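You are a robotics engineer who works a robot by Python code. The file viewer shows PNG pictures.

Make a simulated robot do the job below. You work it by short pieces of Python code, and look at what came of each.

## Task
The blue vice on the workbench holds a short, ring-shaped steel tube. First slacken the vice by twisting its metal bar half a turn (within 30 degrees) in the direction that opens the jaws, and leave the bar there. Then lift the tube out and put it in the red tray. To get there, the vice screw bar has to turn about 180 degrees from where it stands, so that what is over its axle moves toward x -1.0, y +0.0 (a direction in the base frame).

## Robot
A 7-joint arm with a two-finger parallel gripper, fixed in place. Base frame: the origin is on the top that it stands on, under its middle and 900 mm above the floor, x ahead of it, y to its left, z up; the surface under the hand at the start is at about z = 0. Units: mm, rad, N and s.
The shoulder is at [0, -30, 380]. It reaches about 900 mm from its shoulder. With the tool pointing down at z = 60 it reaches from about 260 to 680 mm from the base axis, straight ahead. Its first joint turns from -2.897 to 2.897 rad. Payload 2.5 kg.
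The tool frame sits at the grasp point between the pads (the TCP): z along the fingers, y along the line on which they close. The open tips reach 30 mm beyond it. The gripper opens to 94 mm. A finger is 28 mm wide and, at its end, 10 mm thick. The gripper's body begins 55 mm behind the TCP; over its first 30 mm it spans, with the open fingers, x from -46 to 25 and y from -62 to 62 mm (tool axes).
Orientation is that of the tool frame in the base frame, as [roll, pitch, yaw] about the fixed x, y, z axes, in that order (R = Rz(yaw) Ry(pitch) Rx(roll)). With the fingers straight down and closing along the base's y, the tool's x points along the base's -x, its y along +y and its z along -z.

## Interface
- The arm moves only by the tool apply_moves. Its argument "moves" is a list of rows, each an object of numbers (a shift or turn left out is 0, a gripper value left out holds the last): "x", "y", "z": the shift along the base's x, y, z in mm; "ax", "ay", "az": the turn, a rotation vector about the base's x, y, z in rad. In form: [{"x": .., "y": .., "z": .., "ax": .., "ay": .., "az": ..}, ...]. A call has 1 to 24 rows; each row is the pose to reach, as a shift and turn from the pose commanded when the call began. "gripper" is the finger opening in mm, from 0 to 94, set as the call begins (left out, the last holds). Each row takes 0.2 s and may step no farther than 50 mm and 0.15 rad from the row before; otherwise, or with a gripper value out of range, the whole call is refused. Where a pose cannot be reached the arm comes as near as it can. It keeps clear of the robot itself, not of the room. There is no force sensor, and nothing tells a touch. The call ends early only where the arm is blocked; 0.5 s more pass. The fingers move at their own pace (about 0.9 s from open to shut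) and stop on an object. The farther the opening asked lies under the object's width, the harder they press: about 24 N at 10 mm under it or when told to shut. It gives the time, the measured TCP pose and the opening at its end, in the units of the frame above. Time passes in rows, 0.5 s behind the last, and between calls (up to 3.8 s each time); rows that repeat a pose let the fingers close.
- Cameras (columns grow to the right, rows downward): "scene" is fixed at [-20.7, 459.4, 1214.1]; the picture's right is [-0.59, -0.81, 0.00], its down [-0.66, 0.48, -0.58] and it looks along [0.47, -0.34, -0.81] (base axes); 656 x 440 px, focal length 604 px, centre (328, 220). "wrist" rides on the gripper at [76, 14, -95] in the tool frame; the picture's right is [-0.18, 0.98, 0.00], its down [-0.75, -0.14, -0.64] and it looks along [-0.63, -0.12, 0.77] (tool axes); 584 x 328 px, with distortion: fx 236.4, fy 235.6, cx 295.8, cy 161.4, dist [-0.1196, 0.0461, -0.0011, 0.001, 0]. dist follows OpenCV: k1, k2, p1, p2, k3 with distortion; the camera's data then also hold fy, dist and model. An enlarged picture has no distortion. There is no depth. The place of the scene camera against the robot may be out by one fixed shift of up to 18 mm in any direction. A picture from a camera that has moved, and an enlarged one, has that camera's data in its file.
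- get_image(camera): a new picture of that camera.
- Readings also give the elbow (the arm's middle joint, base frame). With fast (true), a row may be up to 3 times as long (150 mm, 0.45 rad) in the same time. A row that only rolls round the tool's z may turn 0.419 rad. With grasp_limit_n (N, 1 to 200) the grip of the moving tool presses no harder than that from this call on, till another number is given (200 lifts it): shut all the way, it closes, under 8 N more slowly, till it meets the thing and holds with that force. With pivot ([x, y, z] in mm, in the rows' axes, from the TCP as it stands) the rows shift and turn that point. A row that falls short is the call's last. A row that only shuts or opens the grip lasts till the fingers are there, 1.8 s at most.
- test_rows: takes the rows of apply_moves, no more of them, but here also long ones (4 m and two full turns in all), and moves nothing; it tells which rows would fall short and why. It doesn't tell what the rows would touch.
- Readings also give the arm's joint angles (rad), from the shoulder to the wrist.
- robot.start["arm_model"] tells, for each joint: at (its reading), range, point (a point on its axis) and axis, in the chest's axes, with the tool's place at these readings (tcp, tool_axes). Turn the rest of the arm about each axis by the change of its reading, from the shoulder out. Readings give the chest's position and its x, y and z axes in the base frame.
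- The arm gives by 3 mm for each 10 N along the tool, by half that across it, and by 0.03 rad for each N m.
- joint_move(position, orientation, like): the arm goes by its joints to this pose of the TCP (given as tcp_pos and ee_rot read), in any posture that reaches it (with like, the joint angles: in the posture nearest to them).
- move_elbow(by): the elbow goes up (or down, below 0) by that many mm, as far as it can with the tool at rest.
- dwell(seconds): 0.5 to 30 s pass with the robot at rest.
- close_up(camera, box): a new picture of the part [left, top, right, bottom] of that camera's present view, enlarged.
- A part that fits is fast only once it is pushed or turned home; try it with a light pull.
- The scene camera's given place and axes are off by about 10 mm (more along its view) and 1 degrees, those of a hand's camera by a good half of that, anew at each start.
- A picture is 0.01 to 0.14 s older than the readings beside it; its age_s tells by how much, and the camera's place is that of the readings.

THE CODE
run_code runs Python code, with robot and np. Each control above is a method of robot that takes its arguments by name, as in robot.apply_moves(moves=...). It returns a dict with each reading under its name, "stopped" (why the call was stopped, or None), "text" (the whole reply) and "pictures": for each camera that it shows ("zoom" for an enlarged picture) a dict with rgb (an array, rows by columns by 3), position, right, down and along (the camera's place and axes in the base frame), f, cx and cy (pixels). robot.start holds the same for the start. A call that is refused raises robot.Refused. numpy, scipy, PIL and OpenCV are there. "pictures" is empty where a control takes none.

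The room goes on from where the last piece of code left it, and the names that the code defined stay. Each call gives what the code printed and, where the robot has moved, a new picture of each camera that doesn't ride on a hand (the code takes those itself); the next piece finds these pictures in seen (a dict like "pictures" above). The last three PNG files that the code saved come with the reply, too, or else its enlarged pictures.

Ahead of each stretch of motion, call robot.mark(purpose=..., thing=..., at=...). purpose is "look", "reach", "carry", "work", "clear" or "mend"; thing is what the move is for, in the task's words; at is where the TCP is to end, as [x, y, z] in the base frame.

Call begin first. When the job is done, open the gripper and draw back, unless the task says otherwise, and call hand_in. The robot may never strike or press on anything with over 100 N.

Request:
begin()

```text
The code runs in /workdir/runs/start0.
t: 0.0
tcp_pos: [343.5, -246.8, 351.9]
ee_rot: [-3.141, 0.001, -3.14]
width: 93.9
joint angles: [0.569, 0.25, 0.009, 1.972, -0.002, 0.92, -0.56]
elbow: [106.2, -99.1, 726.3]
chest position: [-0.3, -0.4, 381.2]
chest axes: [[1.0, 0.0, 0.0], [0.0, 1.0, 0.0], [0.0, 0.0, 1.0]]
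at 0 s; pictures: scene
```

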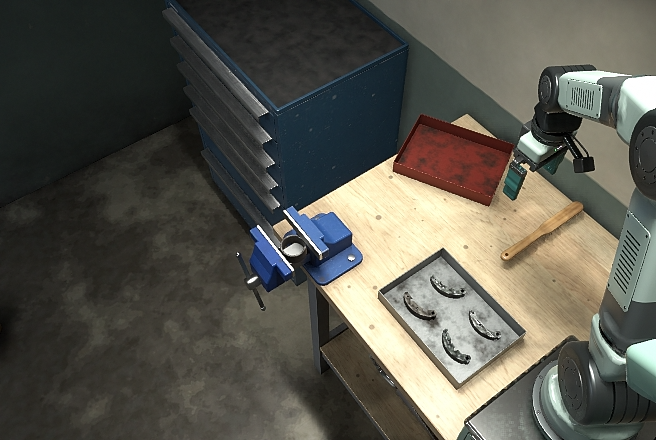

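```python
print(robot.start.keys())
print(robot.start['arm_model'])
print({k:v for k,v in robot.start['pictures']['scene'].items() if k!='rgb'})
from PIL import Image
z=robot.close_up(camera='scene',box=[225,195,375,320])
print(z['text'])
print({k:(v if k!='rgb' else v.shape) for k,v in z['pictures']['zoom'].items()})
Image.fromarray(z['pictures']['zoom']['rgb']).save('z1.png')
z2=robot.close_up(camera='scene',box=[225,235,315,320])
Image.fromarray(z2['pictures']['zoom']['rgb']).save('z2.png')
w=robot.get_image(camera='wrist')
print(w['text'])
Image.fromarray(w['pictures']['wrist']['rgb']).save('w.png')
print({k:(v if k!='rgb' else v.shape) for k,v in w['pictures']['wrist'].items()})
```

```text
dict_keys(['stopped', 'text', 't', 'tcp_pos', 'ee_rot', 'width', 'joint angles', 'elbow', 'chest position', 'chest axes', 'pictures', 'arm_model'])
{'at': [0.56968, 0.24958, 0.00803, 1.97292, -0.00262, 0.91926, -0.56025], 'range': [[-2.86234, 2.86234], [-1.46608, 2.05949], [-2.56563, 2.56563], [0.03491, 2.56563], [-2.86234, 2.86234], [-2.00713, 2.00713], [-3.00197, 3.00197]], 'point': [[0.0, -30.0, -110.0], [0.0, -30.0, 0.0], [22.8, -44.6, 106.3], [106.6, -97.9, 345.2], [195.6, -153.9, 311.9], [344.1, -247.1, 178.1], [344.1, -247.1, 108.1]], 'axis': [[0.0, 0.0, -1.0], [0.5393, 0.8421, 0.0], [0.208, -0.1332, 0.969], [0.5327, 0.8463, 0.002], [0.6735, -0.4225, -0.6065], [0.5314, 0.8471, 0.0], [-0.0001, 0.0, -1.0]], 'slides': [False, False, False, False, False, False, False], 'tcp': [344.1, -247.1, -26.9], 'tool_axes': [[-1.0, 0.0001, 0.0001], [0.0001, 1.0, 0.0], [-0.0001, 0.0, -1.0]]}
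{'position': array([ -20.7,  459.4, 1214.1]), 'right': array([-0.588 , -0.8089,  0.    ]), 'down': array([-0.6561,  0.4769, -0.585 ]), 'along': array([ 0.4732, -0.3439, -0.8111]), 'f': 604.4, 'cx': 328.0, 'cy': 220.0, 'age_s': 0.051}
3.52 times; it has an f, cx and cy of its own
{'position': array([ -20.7,  459.4, 1214.1]), 'right': array([-0.588 , -0.8089,  0.    ]), 'down': array([-0.6561,  0.4769, -0.585 ]), 'along': array([ 0.4732, -0.3439, -0.8111]), 'f': 2127.6, 'cx': 426.6, 'cy': 88.0, 'age_s': 0.051, 'rgb': (440, 656, 3)}
taken
{'position': array([ 266.7, -232. ,  447.9]), 'right': array([1.850e-01, 9.828e-01, 7.000e-04]), 'down': array([ 0.7534, -0.1422,  0.6419]), 'along': array([ 0.631 , -0.1183, -0.7668]), 'f': 236.4, 'cx': 295.8, 'cy': 161.4, 'fy': 235.6, 'dist': array([-0.1196,  0.0461, -0.0011,  0.001 ,  0.    ]), 'model': 'radial', 'age_s': 0.029, 'rgb': (328, 584, 3)}
at 0 s; pictures: z1.png, z2.png, w.png
```

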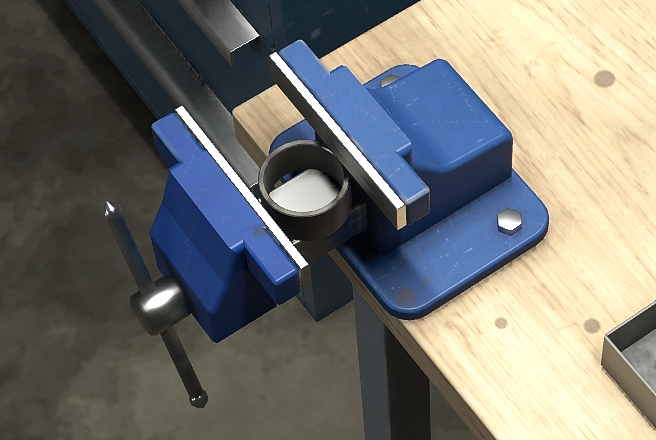

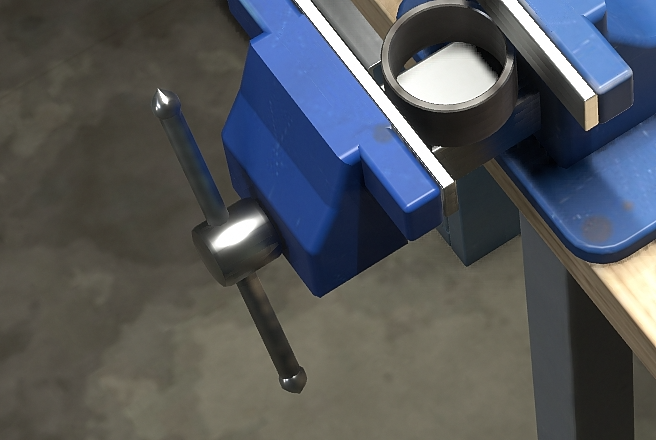

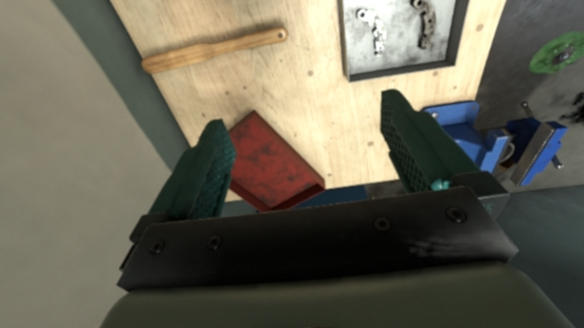

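```python
import cv2
def save(p,name): Image.fromarray(p['rgb']).save(name)
def ray(p,u,v):
    if 'dist' in p and p.get('dist') is not None and np.any(np.array(p['dist'])!=0):
        K=np.array([[p['f'],0,p['cx']],[0,p.get('fy',p['f']),p['cy']],[0,0,1]])
        x,y=cv2.undistortPointsIter(np.array([[[u,v]]],float),K,np.array(p['dist']),None,None,(3,100,1e-9))[0,0]
    else:
        x=(u-p['cx'])/p['f']; y=(v-p['cy'])/p.get('fy',p['f'])
    d=np.array(p['along'])+x*np.array(p['right'])+y*np.array(p['down'])
    return np.array(p['position'],float),d/np.linalg.norm(d)
def onz(p,u,v,z=0):
    o,d=ray(p,u,v); return o+d*(z-o[2])/d[2]
def onplane(p,u,v,pt,n):
    o,d=ray(p,u,v); n=np.array(n,float); return o+d*((np.array(pt)-o)@n)/(d@n)
def proj(p,X):
    X=np.array(X,float)-p['position']
    x=X@p['right']/(X@p['along']); y=X@p['down']/(X@p['along'])
    if 'dist' in p and p.get('dist') is not None:
        k1,k2,p1,p2,k3=p['dist']; r2=x*x+y*y; s=1+k1*r2+k2*r2*r2+k3*r2**3
        x,y=x*s+2*p1*x*y+p2*(r2+2*x*x), y*s+p1*(r2+2*y*y)+2*p2*x*y
    return np.array([p['cx']+p['f']*x,p['cy']+p.get('fy',p['f'])*y])
def tri(*rs):
    A=np.zeros((3,3));b=np.zeros(3)
    for o,d in rs:
        M=np.eye(3)-np.outer(d,d);A+=M;b+=M@o
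    X=np.linalg.solve(A,b)
    return X,[round(float(np.linalg.norm(np.cross(X-o,d))),1) for o,d in rs]
np.set_printoptions(precision=2,suppress=True)
Z1=z['pictures']['zoom'];Z2=z2['pictures']['zoom'];W0=w['pictures']['wrist'];S0=robot.start['pictures']['scene']
wz=robot.close_up(camera='wrist',box=[470,85,584,200]);WZ=wz['pictures']['zoom'];save(WZ,'wz.png')
print({k:(v if k!='rgb' else v.shape) for k,v in WZ.items()})
t=robot.close_up(camera='scene',box=[380,100,540,220]);ZT=t['pictures']['zoom'];save(ZT,'zt.png')
t=robot.close_up(camera='wrist',box=[200,90,350,220]);WT=t['pictures']['zoom'];save(WT,'wt.png')
for n,(u,v) in dict(bolt=(509,220),corner=(235,112)).items(): print(n,onz(Z1,u,v,0),onz(Z1,u,v,15))
```

```text
{'position': array([ 266.7, -232. ,  447.9]), 'right': array([0.18, 0.98, 0.  ]), 'down': array([ 0.75, -0.14,  0.64]), 'along': array([ 0.63, -0.12, -0.77]), 'f': 620.4, 'cx': -272.6, 'cy': 216.3, 'age_s': 0.029, 'rgb': (327, 584, 3)}
bolt [566.33 -35.81   0.  ] [559.07 -29.7   15.  ]
corner [749.53  64.93   0.  ] [740.01  69.81  15.  ]
at 0 s; pictures: wz.png, zt.png, wt.png
```

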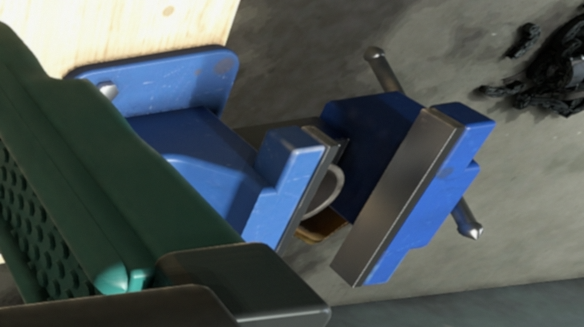

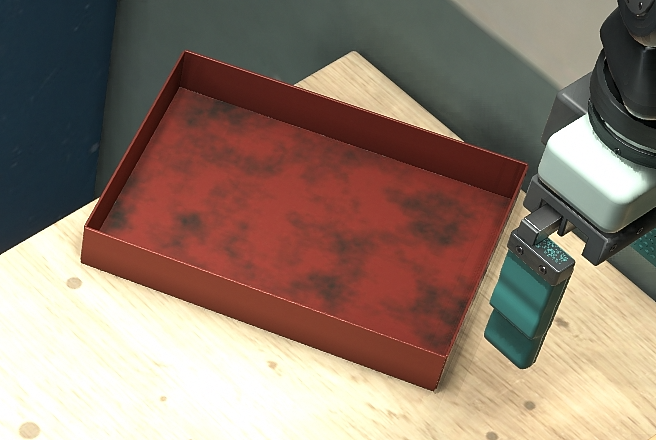

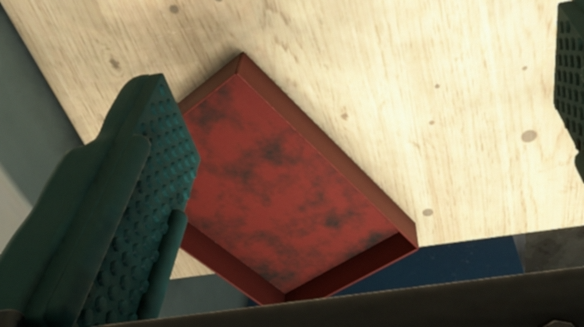

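```python
P={}
def T(n,*a):
    X,e=tri(*[ray(*x) for x in a]);P[n]=X;print(n,X,e)
T('far ball',(Z2,165,104),(WZ,470,229))
T('near ball',(Z2,292,379),(WZ,375,56))
T('bolt',(Z1,509,217),(WZ,108,91))
T('mov jaw near top inner',(Z1,308,266),(WZ,425,107))
T('mov jaw far top inner',(Z1,181,106),(WZ,331,266))
T('fix jaw near top inner',(Z1,398,208),(WZ,339,142))
T('tray c near',(ZT,447,356),(WT,243,52))
T('tray c left',(ZT,84,229),(WT,418,246))
T('tray c far',(ZT,185,51),(WT,287,305))
T('knot1',(ZT,74,283),(WT,428,212))
T('knot2',(ZT,29,430),(WT,529,136))
T('knot3',(ZT,273,365),(WT,344,116))
T('knot4',(Z1,501,323),(WZ,168,11))
d=P['far ball']-P['near ball'];print(np.linalg.norm(d),d,(P['far ball']+P['near ball'])/2)
```

```text
far ball [638.38 211.14 134.35] [7.2, 7.2]
near ball [564.85 209.4   13.64] [4.1, 4.1]
bolt [530.66  -9.66  61.34] [7.1, 7.1]
mov jaw near top inner [534.9  136.9  131.32] [11.1, 11.1]
mov jaw far top inner [673.27 139.17 131.7 ] [14.3, 14.3]
fix jaw near top inner [530.96  76.42 150.51] [7.2, 7.2]
tray c near [ 421.71 -320.21  150.27] [12.5, 12.5]
tray c left [ 672.51 -243.23   84.05] [12.6, 12.6]
tray c far [ 756.04 -399.07   77.7 ] [24.1, 24.1]
knot1 [ 659.34 -228.24   53.09] [11.3, 11.3]
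knot2 [ 586.1  -132.26   49.11] [7.9, 7.9]
knot3 [ 521.84 -281.61   71.57] [7.9, 7.9]
knot4 [485.79  31.18  38.02] [3.8, 3.8]
141.35036340158473 [ 73.52   1.74 120.71] [601.62 210.27  74.  ]
at 0 s; pictures: none, as the robot has not moved
```

```python
def cu(cam,box,name=None):
    p=robot.close_up(camera=cam,box=box)['pictures']['zoom']
    if name: save(p,name)
    return p
A1=cu('scene',[340,160,560,310],'a1.png')
A2=cu('wrist',[130,0,380,140],'a2.png')
A3=cu('wrist',[320,0,520,112],'a3.png')
for n,a,b in [('knot1',(ZT,74,283),(WT,428,212)),('knot2',(ZT,29,430),(WT,529,136)),('knot3',(ZT,273,365),(WT,344,116)),('knot4',(Z1,501,323),(WZ,168,11))]:
    print(n,onz(*a),onz(*b))
```

```text
knot1 [ 702.81 -268.8     0.  ] [ 695.77 -222.89    0.  ]
knot2 [ 620.66 -161.68    0.  ] [ 614.53 -118.92    0.  ]
knot3 [ 564.77 -333.24    0.  ] [ 559.47 -287.96    0.  ]
knot4 [506.37  16.43  -0.  ] [501.5   54.82   0.  ]
at 0 s; pictures: a1.png, a2.png, a3.png
```

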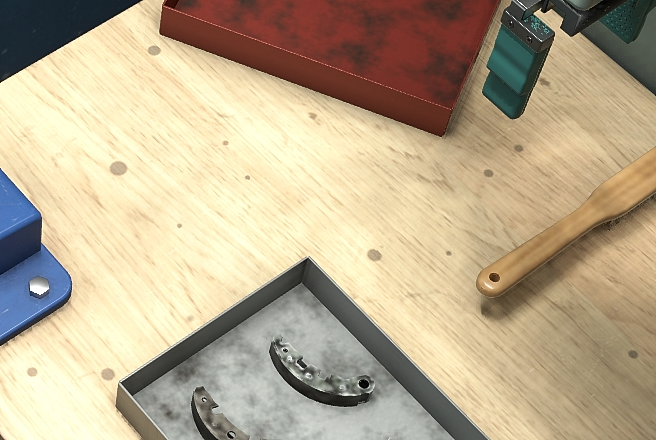

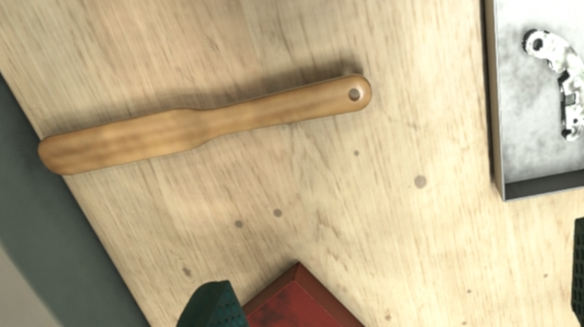

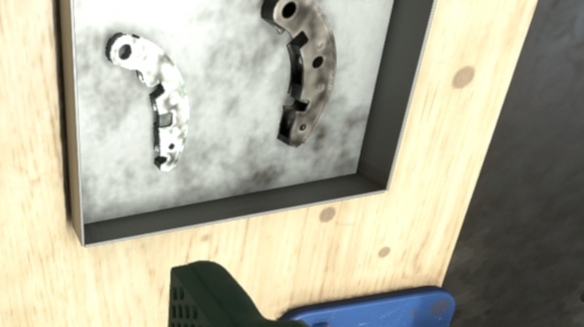

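```python
from PIL import ImageDraw
from scipy.spatial.transform import Rotation as Rot
G=cu('scene',[490,130,570,210])
im=Image.fromarray(G['rgb']);d=ImageDraw.Draw(im)
tcp=np.array(robot.start['tcp_pos'])
for sy in (-1,1):
    pts=[tcp+np.array([dx,sy*dy,-30]) for dx,dy in [(-14,47),(14,47),(14,57),(-14,57),(-14,47)]]
    d.line([tuple(proj(G,p)) for p in pts],fill='red')
im.save('g.png')
A4=cu('scene',[350,240,540,400],'a4.png')
```

```text
at 0 s; pictures: g.png, a4.png
```

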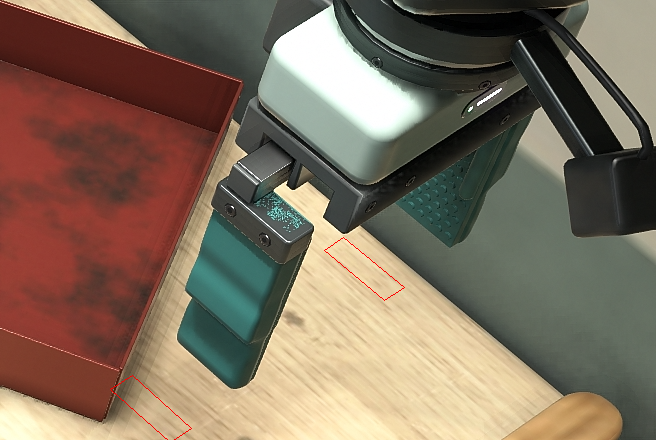

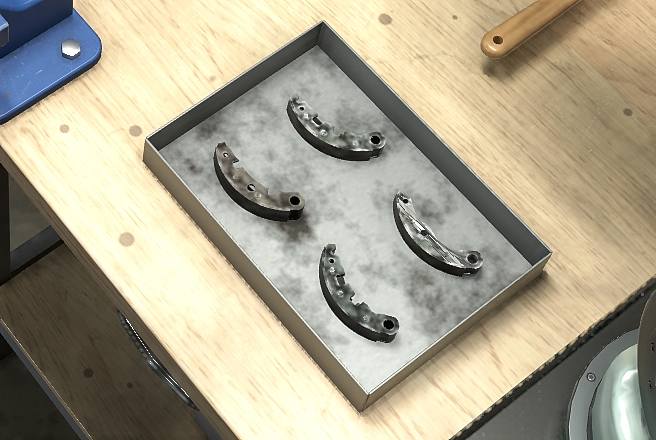

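```python
from scipy.optimize import least_squares
def isw(p): return abs(p['position'][2]-1214.1)>1
def toolframe(p):
    # camera axes matrix (cols right, down, along)
    return np.array([p['right'],p['down'],p['along']]).T
def corr(p,cs,cw):
    q=dict(p);M=toolframe(p)
    c=cw if isw(p) else cs
    q['position']=np.array(p['position'])+M@c[:3]
    M2=M@Rot.from_rotvec(c[3:6]).as_matrix()
    q['right'],q['down'],q['along']=M2.T
    return q
def basef(p): return 236.4 if isw(p) else 604.4
OBS={
 'k1':[(ZT,74,283),(WT,428,212)],
 'k2':[(ZT,29,430),(WT,529,136)],
 'k3':[(ZT,273,365),(WT,344,116)],
 'k4':[(Z1,501,323),(WZ,168,11)],
 'k5':[(A1,374,255),(A2,420,182)],
 'k6':[(A1,488,173),(A2,277.5,213)],
 'k7':[(A1,519,148),(A2,239,224)],
 'k8':[(A4,126,239),(A3,463,77)],
 'k9':[(A4,135,131),(A3,327,214)],
 'farball':[(Z2,165,104),(WZ,470,229)],
 'nearball':[(Z2,292,379),(WZ,375,56)],
 'bolt':[(Z1,509,217),(WZ,108,91)],
 'mj_near':[(Z1,308,266),(WZ,425,107)],
 'mj_far':[(Z1,181,106),(WZ,331,266)],
 'fj_near':[(Z1,398,208),(WZ,339,142)],
 'tr_near':[(ZT,447,356),(WT,243,52)],
 'tr_left':[(ZT,84,229),(WT,418,246)],
 'tr_far':[(ZT,185,51),(WT,287,305)],
 'gt1':[(A4,323,21),(A3,84,245)],
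 'gt2':[(A4,145,139),(A3,387,190)],
 'hole':[(A1,494,277),(A2,354,94)],
}
FIX=[(G,209,366,tcp+[0,57,-30],2.0),(G,452,247,tcp+[-14,-47,-30],2.0)]
def BA(OBS,FIX,verbose=True,zs=3.0):
    names=list(OBS)
    X0=[tri(*[ray(*o) for o in OBS[n]])[0] for n in names]
    def res(x):
        cs,cw=x[:6],x[6:12];zt=x[12];X=x[13:].reshape(-1,3);r=[]
        r+=list(cs[:3]/[13,13,18])+list(cs[3:]/0.017)+list(cw[:3]/[5,5,6])+list(cw[3:]/0.009)+[zt/zs]
        for n,Xi in zip(names,X):
            for p,u,v in OBS[n]:
                r+=list((proj(corr(p,cs,cw),Xi)-[u,v])/(p['f']/basef(p))/0.6)
            if n[0]=='k': r.append((Xi[2]-zt)/0.3)
        for p,u,v,Xi,s in FIX:
            r+=list((proj(corr(p,cs,cw),Xi)-[u,v])/(p['f']/basef(p))/s)
        return np.array(r)
    s=least_squares(res,np.r_[np.zeros(13),np.ravel(X0)],loss='soft_l1',x_scale='jac')
    x=s.x;cs,cw=x[:6],x[6:12];PP=dict(zip(names,x[13:].reshape(-1,3)))
    sd=np.sqrt(np.diag(np.linalg.inv(s.jac.T@s.jac)))
    if verbose:
        print('cs',cs[:3],np.degrees(cs[3:]),'cw',cw[:3],np.degrees(cw[3:]),'zt',x[12],'cost',s.cost)
        for i,n in enumerate(names): print(n,PP[n],'sd',sd[13+3*i:16+3*i],[np.round((proj(corr(p,cs,cw),PP[n])-[u,v])/(p['f']/basef(p)),1).tolist() for p,u,v in OBS[n]])
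        for p,u,v,Xi,s_ in FIX: print('fix',(proj(corr(p,cs,cw),Xi)-[u,v])/(p['f']/basef(p)))
    return cs,cw,PP
cs,cw,PP=BA(OBS,FIX)
d=PP['farball']-PP['nearball'];print(np.linalg.norm(d),d,(PP['farball']+PP['nearball'])/2,np.degrees(np.arctan2(d[2],d[0])))
```

```text
cs [-5.44  5.45  2.48] [-0.65 -0.76 -0.05] cw [-1.86  3.07 -0.19] [ 0.11 -0.29 -0.09] zt 0.16373000426370415 cost 37.03453848842722
k1 [ 695.69 -227.98    0.17] sd [6.22 5.53 2.91] [[-0.2, -0.2], [-0.1, -0.4]]
k2 [ 614.75 -123.91    0.17] sd [5.53 5.28 2.91] [[-0.2, -0.2], [-0.1, -0.3]]
k3 [ 560.06 -292.69    0.16] sd [4.97 4.92 2.91] [[-0.1, -0.3], [0.0, -0.3]]
k4 [501.94  49.81   0.17] sd [5.21 5.78 2.91] [[-0.2, -0.3], [-0.1, -0.3]]
k5 [ 425.77 -237.78    0.16] sd [4.12 4.4  2.91] [[0.0, -0.2], [0.1, -0.1]]
k6 [ 429.57 -370.35    0.15] sd [4.2  4.75 2.91] [[0.2, -0.2], [0.2, -0.0]]
k7 [ 432.88 -409.33    0.16] sd [4.28 4.94 2.91] [[0.1, -0.1], [0.1, -0.1]]
k8 [393.47  69.5    0.16] sd [4.87 5.65 2.91] [[-0.1, -0.1], [-0.0, -0.1]]
k9 [465.69   3.8    0.16] sd [4.83 5.34 2.91] [[-0.1, -0.2], [0.0, -0.1]]
farball [654.35 233.31 111.29] sd [6.4  7.3  4.02] [[-0.1, -0.4], [0.0, -0.4]]
nearball [580.2  233.09 -17.61] sd [6.58 7.42 4.5 ] [[-0.2, -0.7], [-0.0, -0.7]]
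bolt [549.87   7.03  23.1 ] sd [5.21 5.57 3.76] [[0.2, 0.5], [0.0, 0.4]]
mj_near [547.07 161.14 102.86] sd [5.6  6.55 4.03] [[0.2, 4.2], [-0.0, 0.9]]
mj_far [690.87 161.59 103.95] sd [6.64 7.18 5.55] [[0.1, 3.8], [-0.1, 1.3]]
fj_near [545.67  96.2  124.87] sd [5.06 5.88 3.23] [[0.1, 0.2], [-0.0, 0.2]]
tr_near [ 466.98 -356.75   33.27] sd [5.21 5.28 8.43] [[0.3, 6.3], [0.0, 1.0]]
tr_left [ 706.97 -242.96   37.19] sd [6.21 5.41 4.65] [[0.0, -0.2], [0.1, -0.2]]
tr_far [ 789.26 -405.27   31.46] sd [8.53 7.01 8.87] [[-0.2, 3.9], [-0.4, 1.2]]
gt1 [ 439.73 -171.44   40.  ] sd [4.24 4.35 4.  ] [[-0.1, -0.1], [-0.0, -0.1]]
gt2 [439.75  16.89  39.41] sd [4.66 5.24 3.39] [[-0.1, -0.2], [-0.0, -0.2]]
hole [ 340.91 -275.14   40.27] sd [3.95 4.3  5.16] [[0.2, 0.2], [0.1, 0.2]]
fix [-0.34 -0.73]
fix [ 0.35 -0.08]
148.70885600746945 [ 74.16   0.23 128.9 ] [617.28 233.2   46.84] 60.08815506524035
at 0 s; pictures: none, as the robot has not moved
```

```python
for k in ['mj_near','mj_far','tr_near','tr_far']: OBS.pop(k)
OBS['mj_near']=[(Z1,301,270),(WZ,461,127)]
OBS['mj_far']=[(Z1,175,111),(WZ,354,286)]
cs,cw,PP=BA(OBS,FIX)
C=lambda p:corr(p,cs,cw)
H=(PP['farball']+PP['nearball'])/2;print(H)
for y in range(190,260,10): print(y,proj(C(Z2),[H[0],y,H[2]]))
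V1=cu('scene',[240,200,340,290],'v1.png')
V2=cu('wrist',[490,95,580,190],'v2.png')
```

```text
cs [-1.71  1.66 -2.21] [-0.78 -1.    0.15] cw [-0.56  2.24  1.2 ] [ 0.11 -0.17 -0.01] zt 0.20604888359343776 cost 4.378735599115801
k1 [ 696.1  -225.81    0.21] sd [6.1  5.29 2.91] [[-0.1, 0.0], [-0.1, -0.1]]
k2 [ 615.27 -121.84    0.21] sd [5.42 5.09 2.91] [[-0.1, 0.1], [-0.1, -0.0]]
k3 [ 560.09 -290.29    0.21] sd [4.85 4.68 2.91] [[-0.1, -0.1], [-0.0, -0.1]]
k4 [502.64  51.86   0.21] sd [5.1  5.62 2.91] [[-0.1, -0.1], [-0.0, -0.1]]
k5 [ 425.95 -235.51    0.2 ] sd [4.04 4.22 2.9 ] [[-0.0, -0.1], [0.0, -0.1]]
k6 [ 429.58 -367.64    0.2 ] sd [4.1  4.51 2.91] [[0.1, -0.1], [0.1, -0.0]]
k7 [ 432.84 -406.46    0.21] sd [4.18 4.7  2.91] [[-0.1, -0.0], [-0.1, -0.0]]
k8 [394.07  71.46   0.2 ] sd [4.77 5.53 2.9 ] [[0.1, -0.0], [0.0, 0.0]]
k9 [466.23   5.8    0.2 ] sd [4.74 5.2  2.9 ] [[0.1, -0.0], [0.1, 0.0]]
farball [655.75 235.47 111.39] sd [6.23 7.15 3.89] [[0.0, 0.1], [-0.0, 0.1]]
nearball [581.69 235.9  -17.92] sd [6.37 7.24 4.21] [[-0.1, -0.3], [-0.0, -0.3]]
bolt [550.64   9.11  22.82] sd [5.18 5.45 4.01] [[0.2, 0.9], [-0.0, 0.7]]
fj_near [546.34  97.92 124.76] sd [4.98 5.79 3.34] [[0.2, 0.7], [-0.0, 0.5]]
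tr_left [ 707.46 -240.99   36.91] sd [6.14 5.17 4.59] [[-0.0, 0.1], [-0.0, 0.1]]
gt1 [ 439.76 -169.45   40.52] sd [4.16 4.19 3.96] [[-0.0, -0.0], [-0.0, -0.0]]
gt2 [440.26  18.7   39.41] sd [4.57 5.11 3.34] [[-0.0, -0.0], [-0.0, -0.0]]
hole [ 340.99 -272.67   41.21] sd [3.86 4.1  5.  ] [[0.1, 0.1], [0.0, 0.1]]
mj_near [548.41 167.47 122.8 ] sd [5.29 6.29 3.35] [[-0.1, -0.3], [0.0, -0.2]]
mj_far [690.82 167.31 121.55] sd [6.12 6.75 3.82] [[-0.1, -0.3], [0.0, -0.3]]
fix [-0.42 -0.59]
fix [ 0.22 -0.09]
[618.72 235.68  46.73]
190 [320.48 189.78]
200 [300.82 201.66]
210 [281.07 213.61]
220 [261.22 225.61]
230 [241.27 237.67]
240 [221.23 249.79]
250 [201.09 261.97]
at 0 s; pictures: v1.png, v2.png
```

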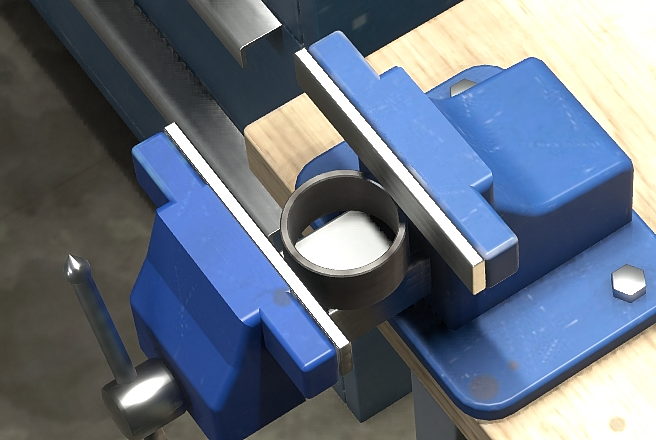

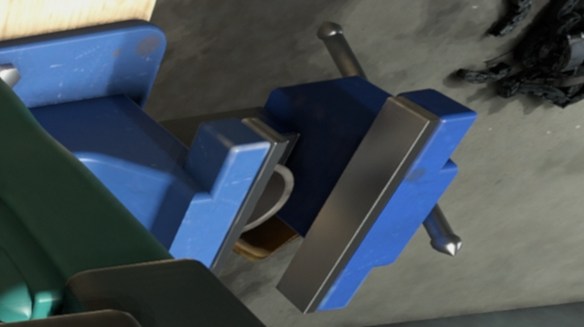

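```python
V1c=C(V1);V2c=C(V2);Z2c=C(Z2)
for n,uv in dict(mj_in_near=(350,343),mj_in_far=(172,123),mj_out_near=(305,371),mj_out_far=(134,148),fj_in_near=(473,263),fj_in_far=(294,54),fj_out=(517,236),ctr_block=(260,310)).items(): print(n,onz(V1c,*uv,123))
for n,uv in dict(front_bot_near=(320,297),).items(): print(n,onplane(Z2c,*uv,[0,218,0],[0,1,0]))
for n,uv in dict(front_top_near=(313,255),front_top_far=(226,150)).items(): print(n,onplane(Z2c,*uv,[0,218,0],[0,1,0]))
rim=[(281,222),(343,170),(405,222),(343,277),(298,186),(387,184),(388,261),(299,261)]
for zt_ in (90,95,100,105,110,123):
    Q=np.array([onz(V1c,u,v,zt_) for u,v in rim])[:,:2]
    A=np.c_[2*Q,np.ones(len(Q))];s=np.linalg.lstsq(A,(Q**2).sum(1),rcond=None)[0];print(zt_,s[:2],np.sqrt(s[2]+s[0]**2+s[1]**2), onz(V2c,294,182,zt_))
print('tube bottom',onplane(V1c,345,309,[619,130,0]+30*np.array([-.81,.59,0]),[-.81,.59,0]))
ZTc=C(ZT)
TC=np.array([onz(ZTc,u,v,38) for u,v in [(447,356),(84,229),(185,51),(528,163)]]);print(TC,TC.mean(0))
print(onz(ZTc,436,390,0),onz(ZTc,81,262,0))
```

```text
mj_in_near [548.02 162.08 123.  ]
mj_in_far [690.2  163.41 123.  ]
mj_out_near [547.87 185.15 123.  ]
mj_out_far [688.68 184.31 123.  ]
fj_in_near [549.9   96.57 123.  ]
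fj_in_far [689.86  98.14 123.  ]
fj_out [549.91  73.06 123.  ]
ctr_block [584.5  184.31 123.  ]
front_bot_near [575.1  218.    46.09]
front_top_near [573.51 218.    84.8 ]
front_top_far [645.32 218.    71.64]
90 [619.32 120.58] 28.522269314732434 [609.92 150.23  90.  ]
95 [616.47 122.1 ] 28.395495414214288 [605.17 144.88  95.  ]
100 [613.62 123.62] 28.268721513694494 [600.41 139.53 100.  ]
105 [610.77 125.13] 28.14194761317481 [595.65 134.19 105.  ]
110 [607.92 126.65] 28.015173712665533 [590.9  128.84 110.  ]
123 [600.51 130.6 ] 27.685561571331306 [578.54 114.94 123.  ]
tube bottom [589.56 140.65  74.07]
[[ 479.32 -364.33   38.  ]
 [ 707.05 -240.43   38.  ]
 [ 796.39 -408.67   38.  ]
 [ 569.09 -531.07   38.  ]] [ 637.96 -386.13   38.  ]
[ 479.05 -364.65    0.  ] [ 708.1  -242.12    0.  ]
at 0 s; pictures: none, as the robot has not moved
```

```python
def enh(p,name,box=None,s=2,g=0.6):
    a=(255*(p['rgb']/255.)**g).astype(np.uint8);im=Image.fromarray(a)
    if box: im=im.crop(box)
    im=im.resize((im.width*s,im.height*s),Image.BICUBIC);im.save(name);return im
V3=cu('scene',[262,222,332,280]);enh(V3,'v3.png')
V4=cu('wrist',[492,125,548,178]);enh(V4,'v4.png')
print(V3['f'],V4['f'])
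```

```text
4585.4 1346.3
at 0 s; pictures: v3.png, v4.png
```

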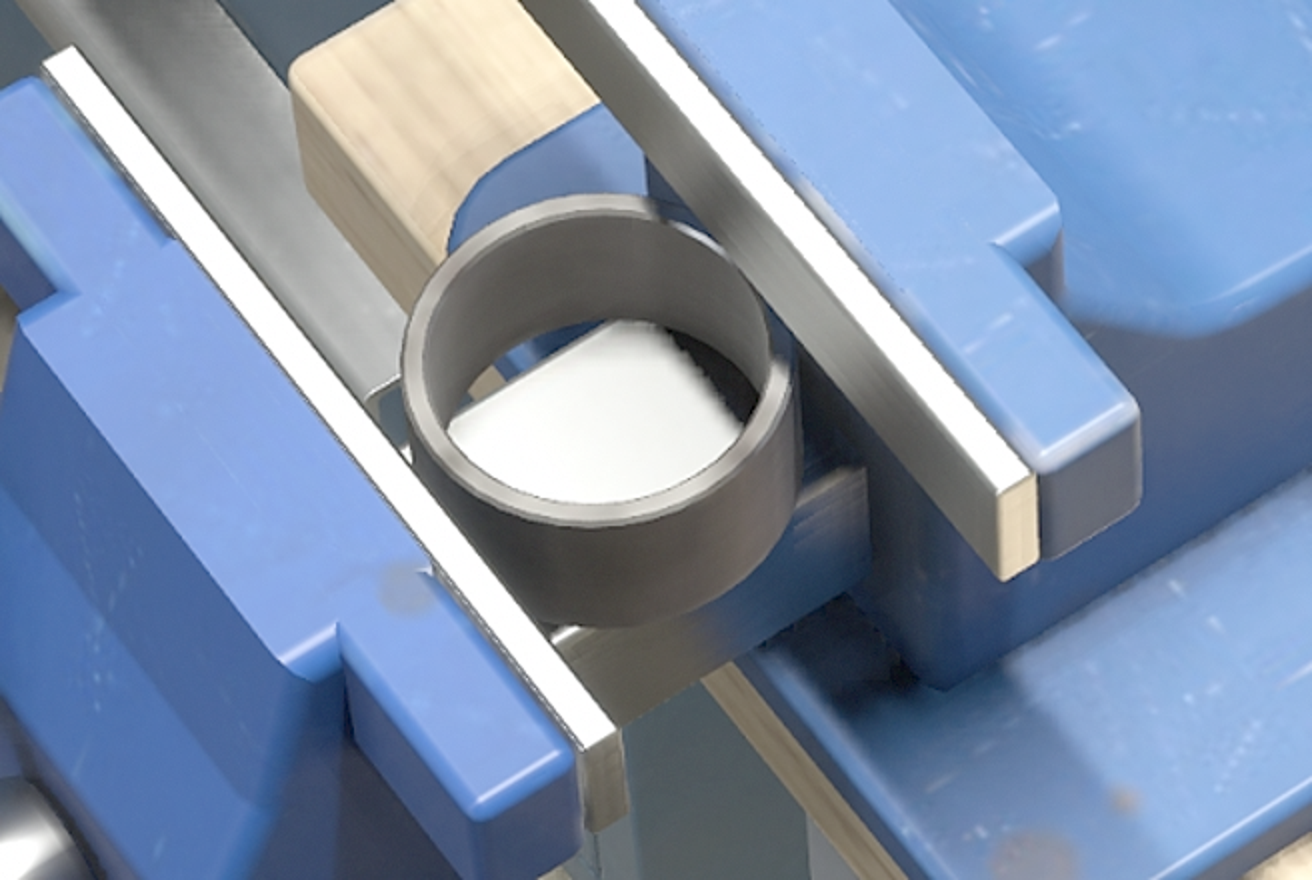

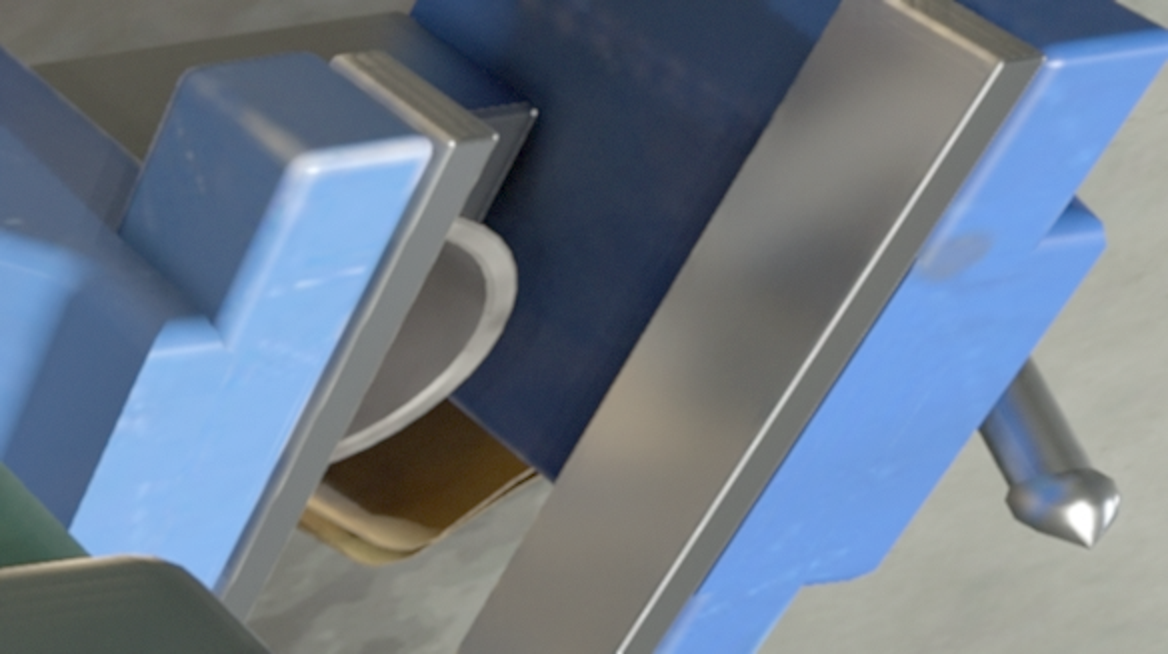

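```python
V3c=C(V3);V4c=C(V4)
r3=np.array([(402,370),(600,194),(792,360),(600,527),(440,265),(470,483),(750,460),(720,240)])/2
r4=np.array([(462,217),(500,235),(517,275),(508,320),(480,365),(440,402),(380,443),(332,462)])/2
def rres(x):
    return [np.linalg.norm(onz(p,u,v,x[2])[:2]-x[:2])-x[3] for p,rr in ((V3c,r3),(V4c,r4)) for u,v in rr]
s=least_squares(rres,[617,125,95,28]);print(s.x,s.fun)
print('fj plate bottom',onplane(V3c,1005/2,581/2,[549.9,0,0],[1,0,0]),'top',onplane(V3c,998/2,492/2,[549.9,0,0],[1,0,0]))
print('mj plate bottom',onplane(V3c,627/2,818/2,[548,0,0],[1,0,0]),'top',onplane(V3c,617/2,730/2,[548,0,0],[1,0,0]))
print(tri(ray(V3c,617/2,730/2),ray(V4c,1002/2,63/2)),tri(ray(V3c,998/2,492/2),ray(V4c,497/2,134/2)))
for zz in (55,60,65,70): print('slide',zz,onz(V3c,865/2,467/2,zz),onz(V3c,552/2,643/2,zz),onz(V3c,450/2,420/2,zz),onz(V4c,535/2,110/2,zz))
print('slide end',onplane(V3c,868/2,575/2,[600,0,0],[1,0,0]))
```

```text
[617.75 121.64  92.62  28.27] [-0.09  0.38  0.26  0.51  0.3  -0.86  0.57 -1.4   0.27  0.12 -0.49 -0.5
 -0.04  0.02  0.75  0.21]
fj plate bottom [549.9   96.54  96.36] top [549.9   96.95 120.78]
mj plate bottom [548.   162.35  99.15] top [548.   162.25 123.35]
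(array([547.39, 162.61, 124.88]), [0.2, 0.2]) (array([547.47,  98.46, 125.13]), [0.1, 0.1])
slide 55 [599.53  88.47  55.  ] [601.61 142.99  55.  ] [642.93 133.94  55.  ] [603.45 174.59  55.  ]
slide 60 [596.85  90.09  60.  ] [598.92 144.37  60.  ] [640.06 135.36  60.  ] [599.2  169.41  60.  ]
slide 65 [594.17  91.7   65.  ] [596.23 145.74  65.  ] [637.2  136.77  65.  ] [594.95 164.23  65.  ]
slide 70 [591.49  93.31  70.  ] [593.55 147.12  70.  ] [634.33 138.19  70.  ] [590.7  159.05  70.  ]
slide end [600.    89.06  24.  ]
at 0 s; pictures: none, as the robot has not moved
```

```python
R0=np.diag([-1.,1,-1])
def Rphi(phi): return Rot.from_rotvec([0,-np.radians(phi-90),0]).as_matrix()@R0
cmd={'p':np.array(robot.start['tcp_pos'],float),'R':Rot.from_euler('xyz',robot.start['ee_rot']).as_matrix()}
def rows(poses,base=None):
    b=base or cmd;out=[]
    for p,R in poses:
        d=np.array(p)-b['p'];a=Rot.from_matrix(R@b['R'].T).as_rotvec()
        out.append(dict(x=float(d[0]),y=float(d[1]),z=float(d[2]),ax=float(a[0]),ay=float(a[1]),az=float(a[2])))
    return out
def steps(poses):
    q=[(cmd['p'],cmd['R'])]+list(poses)
    return np.array([[np.linalg.norm(b[0]-a[0]),Rot.from_matrix(b[1]@a[1].T).magnitude()] for a,b in zip(q,q[1:])])
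def go(poses,**k):
    r=robot.apply_moves(moves=rows(poses),**k)
    print(r['text'])
    if not r['stopped']: cmd['p'],cmd['R']=np.array(poses[-1][0],float),poses[-1][1]
    return r
def prof(n,a=0.25):
    t=(np.arange(n)+.5)/n;v=np.minimum(1,np.minimum(t,1-t)/a);v=np.sin(v*np.pi/2);return np.cumsum(v)/v.sum()
def slerp(Ra,Rb,s): return Rot.from_rotvec(Rot.from_matrix(Rb@Ra.T).as_rotvec()*s).as_matrix()@Ra
def bez(pts,ss):
    from math import comb
    pts=np.array(pts,float);n=len(pts)-1;t=np.linspace(0,1,600)[:,None]
    B=sum(comb(n,i)*t**i*(1-t)**(n-i)*pts[i] for i in range(n+1))
    L=np.r_[0,np.cumsum(np.linalg.norm(np.diff(B,axis=0),axis=1))];L/=L[-1]
    return np.array([np.interp(ss,L,B[:,k]) for k in range(3)]).T
def barpose(H,th,phi,r=74.5,dep=16):
    R=Rphi(phi);b=np.array(H)+r*np.array([np.cos(np.radians(th)),0,np.sin(np.radians(th))])
    return b-dep*R[:,2],R
g0=barpose(H,60,105);pre=(g0[0]-85*g0[1][:,2],g0[1]);print(g0[0],pre[0])
path=[pre,g0]+[barpose(H,60+180*s,105+80*s) for s in np.linspace(0,1,13)[1:]]
print(robot.test_rows(moves=rows(path))['text'])
print('jaw body corner',tri(ray(Z2c,320,297),ray(V4c,1,1))) if False else None
for x in (575,580,585,590): print(x,[onplane(Z2c,*uv,[x,0,0],[1,0,0]) for uv in [(320,297),(313,255),(345,163)]])
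```

```text
[651.83 235.68 126.71] [629.83 235.68 208.81]
every row is in reach
575 [array([575.  , 218.04,  46.28]), array([575.  , 217.39,  81.96]), array([575.  , 196.08, 135.01])]
580 [array([580.  , 215.99,  36.49]), array([580.  , 215.34,  72.47]), array([580.  , 193.85, 125.96])]
585 [array([585.  , 213.95,  26.7 ]), array([585.  , 213.28,  62.98]), array([585.  , 191.62, 116.92])]
590 [array([590.  , 211.9 ,  16.91]), array([590.  , 211.23,  53.49]), array([590.  , 189.39, 107.87])]
at 0 s; pictures: scene
```

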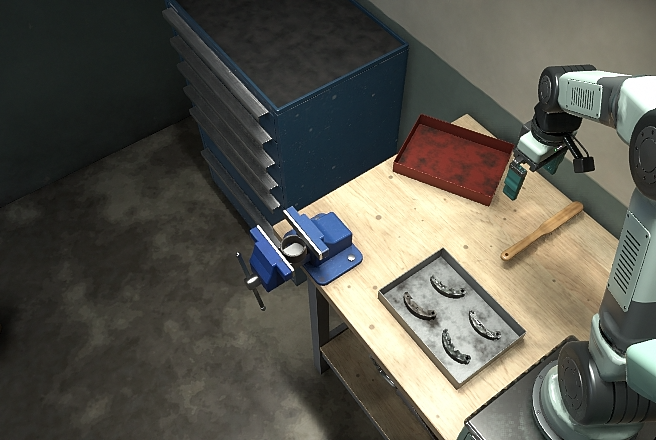

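```python
n=18;ss=prof(n,0.28)
pts=bez([cmd['p'],[450,-60,352],[600,225,320],pre[0]],ss)
poses=[(p,slerp(cmd['R'],pre[1],s)) for p,s in zip(pts,ss)]
print(steps(poses).max(0))
robot.mark(purpose='reach',thing='vice screw bar',at=[float(v) for v in g0[0]])
r=go(poses,gripper=34)
W1=robot.get_image(camera='wrist')['pictures']['wrist'];enh(W1,'w1.png',g=0.8)
print({k:v for k,v in W1.items() if k!='rgb'})
```

```text
[41.98  0.02]
t: 4.1
tcp_pos: [629.6, 235.7, 209.8]
ee_rot: [-3.14, 0.254, 3.138]
width: 34.0
joint angles: [-0.405, 1.047, 0.061, 1.028, -0.215, 0.846, 0.557]
elbow: [307.5, 103.8, 530.0]
joints allow a turn about the tool's z of: [2.967, -3.84]
chest position: [-0.3, -0.4, 381.2]
chest axes: [[1.0, 0.0, 0.0], [0.0, 1.0, 0.0], [0.0, 0.0, 1.0]]
{'position': array([532.7, 253.3, 282.7]), 'right': array([0.18, 0.98, 0.04]), 'down': array([ 0.57, -0.14,  0.81]), 'along': array([ 0.8 , -0.12, -0.58]), 'f': 236.4, 'cx': 295.8, 'cy': 161.4, 'fy': 235.6, 'dist': array([-0.12,  0.05, -0.  ,  0.  ,  0.  ]), 'model': 'radial', 'age_s': 0.024}
at 4 s; pictures: scene, w1.png
```

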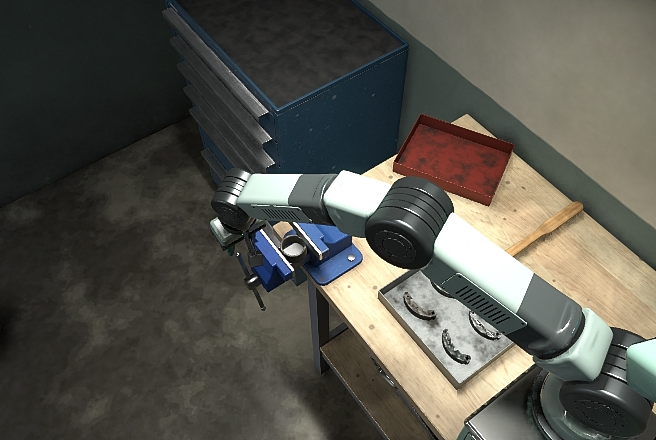

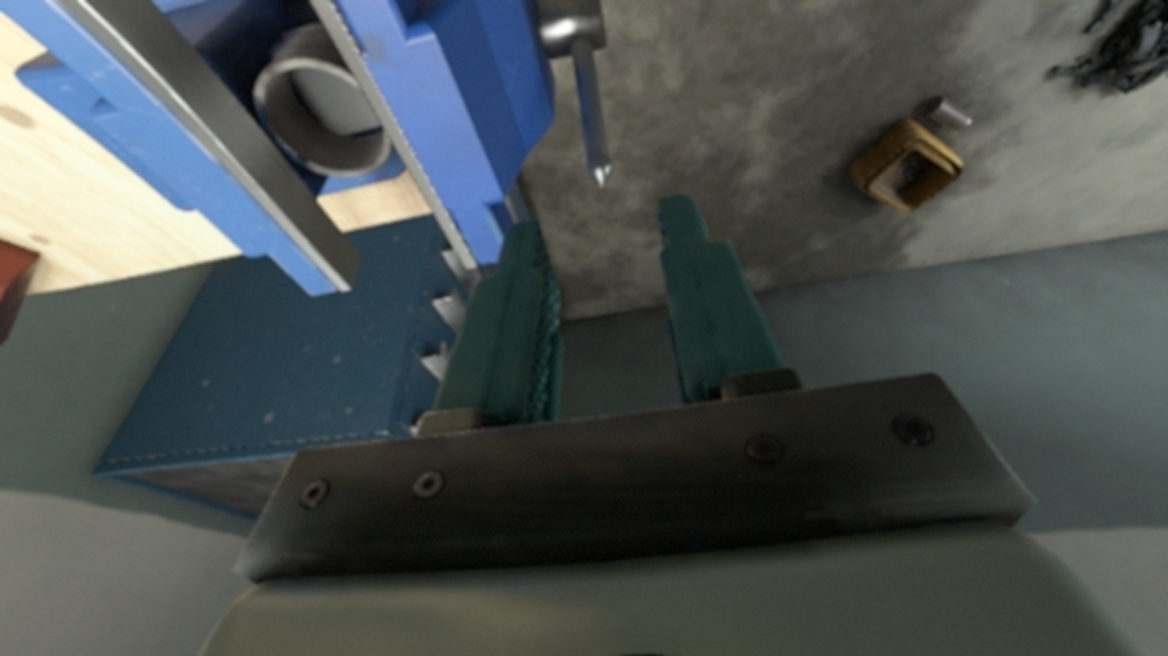

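```python
B1=cu('wrist',[230,0,370,135]);B2=cu('wrist',[90,0,270,150]);B3=cu('scene',[200,195,290,285])
def ov(p,name,pts,s=2,g=0.7):
    im=enh(p,name,s=s,g=g);d=ImageDraw.Draw(im);q=C(p)
    for X in pts:
        u,v=proj(q,X)*s
        d.line([u-5,v,u+5,v],fill='red');d.line([u,v-5,u,v+5],fill='red')
    im.save(name)
def toolpose(r): return np.array(r['tcp_pos']),Rot.from_euler('xyz',r['ee_rot']).as_matrix()
tp,tR=toolpose(r);tp1,tR1=tp,tR
fing=[tp+tR@[x,y,30] for x in (-14,14) for y in (-27,-17,17,27)]
ov(B1,'b1.png',[PP['farball'],H]+fing)
ov(B2,'b2.png',[PP['mj_far'],[689.86,98.14,124]]+[[617.75+28.3*np.cos(a),121.6+28.3*np.sin(a),92.6] for a in np.arange(0,6.28,.52)])
ov(B3,'b3.png',[PP['farball'],H]+fing)
```

```text
at 4 s; pictures: b1.png, b2.png, b3.png
```

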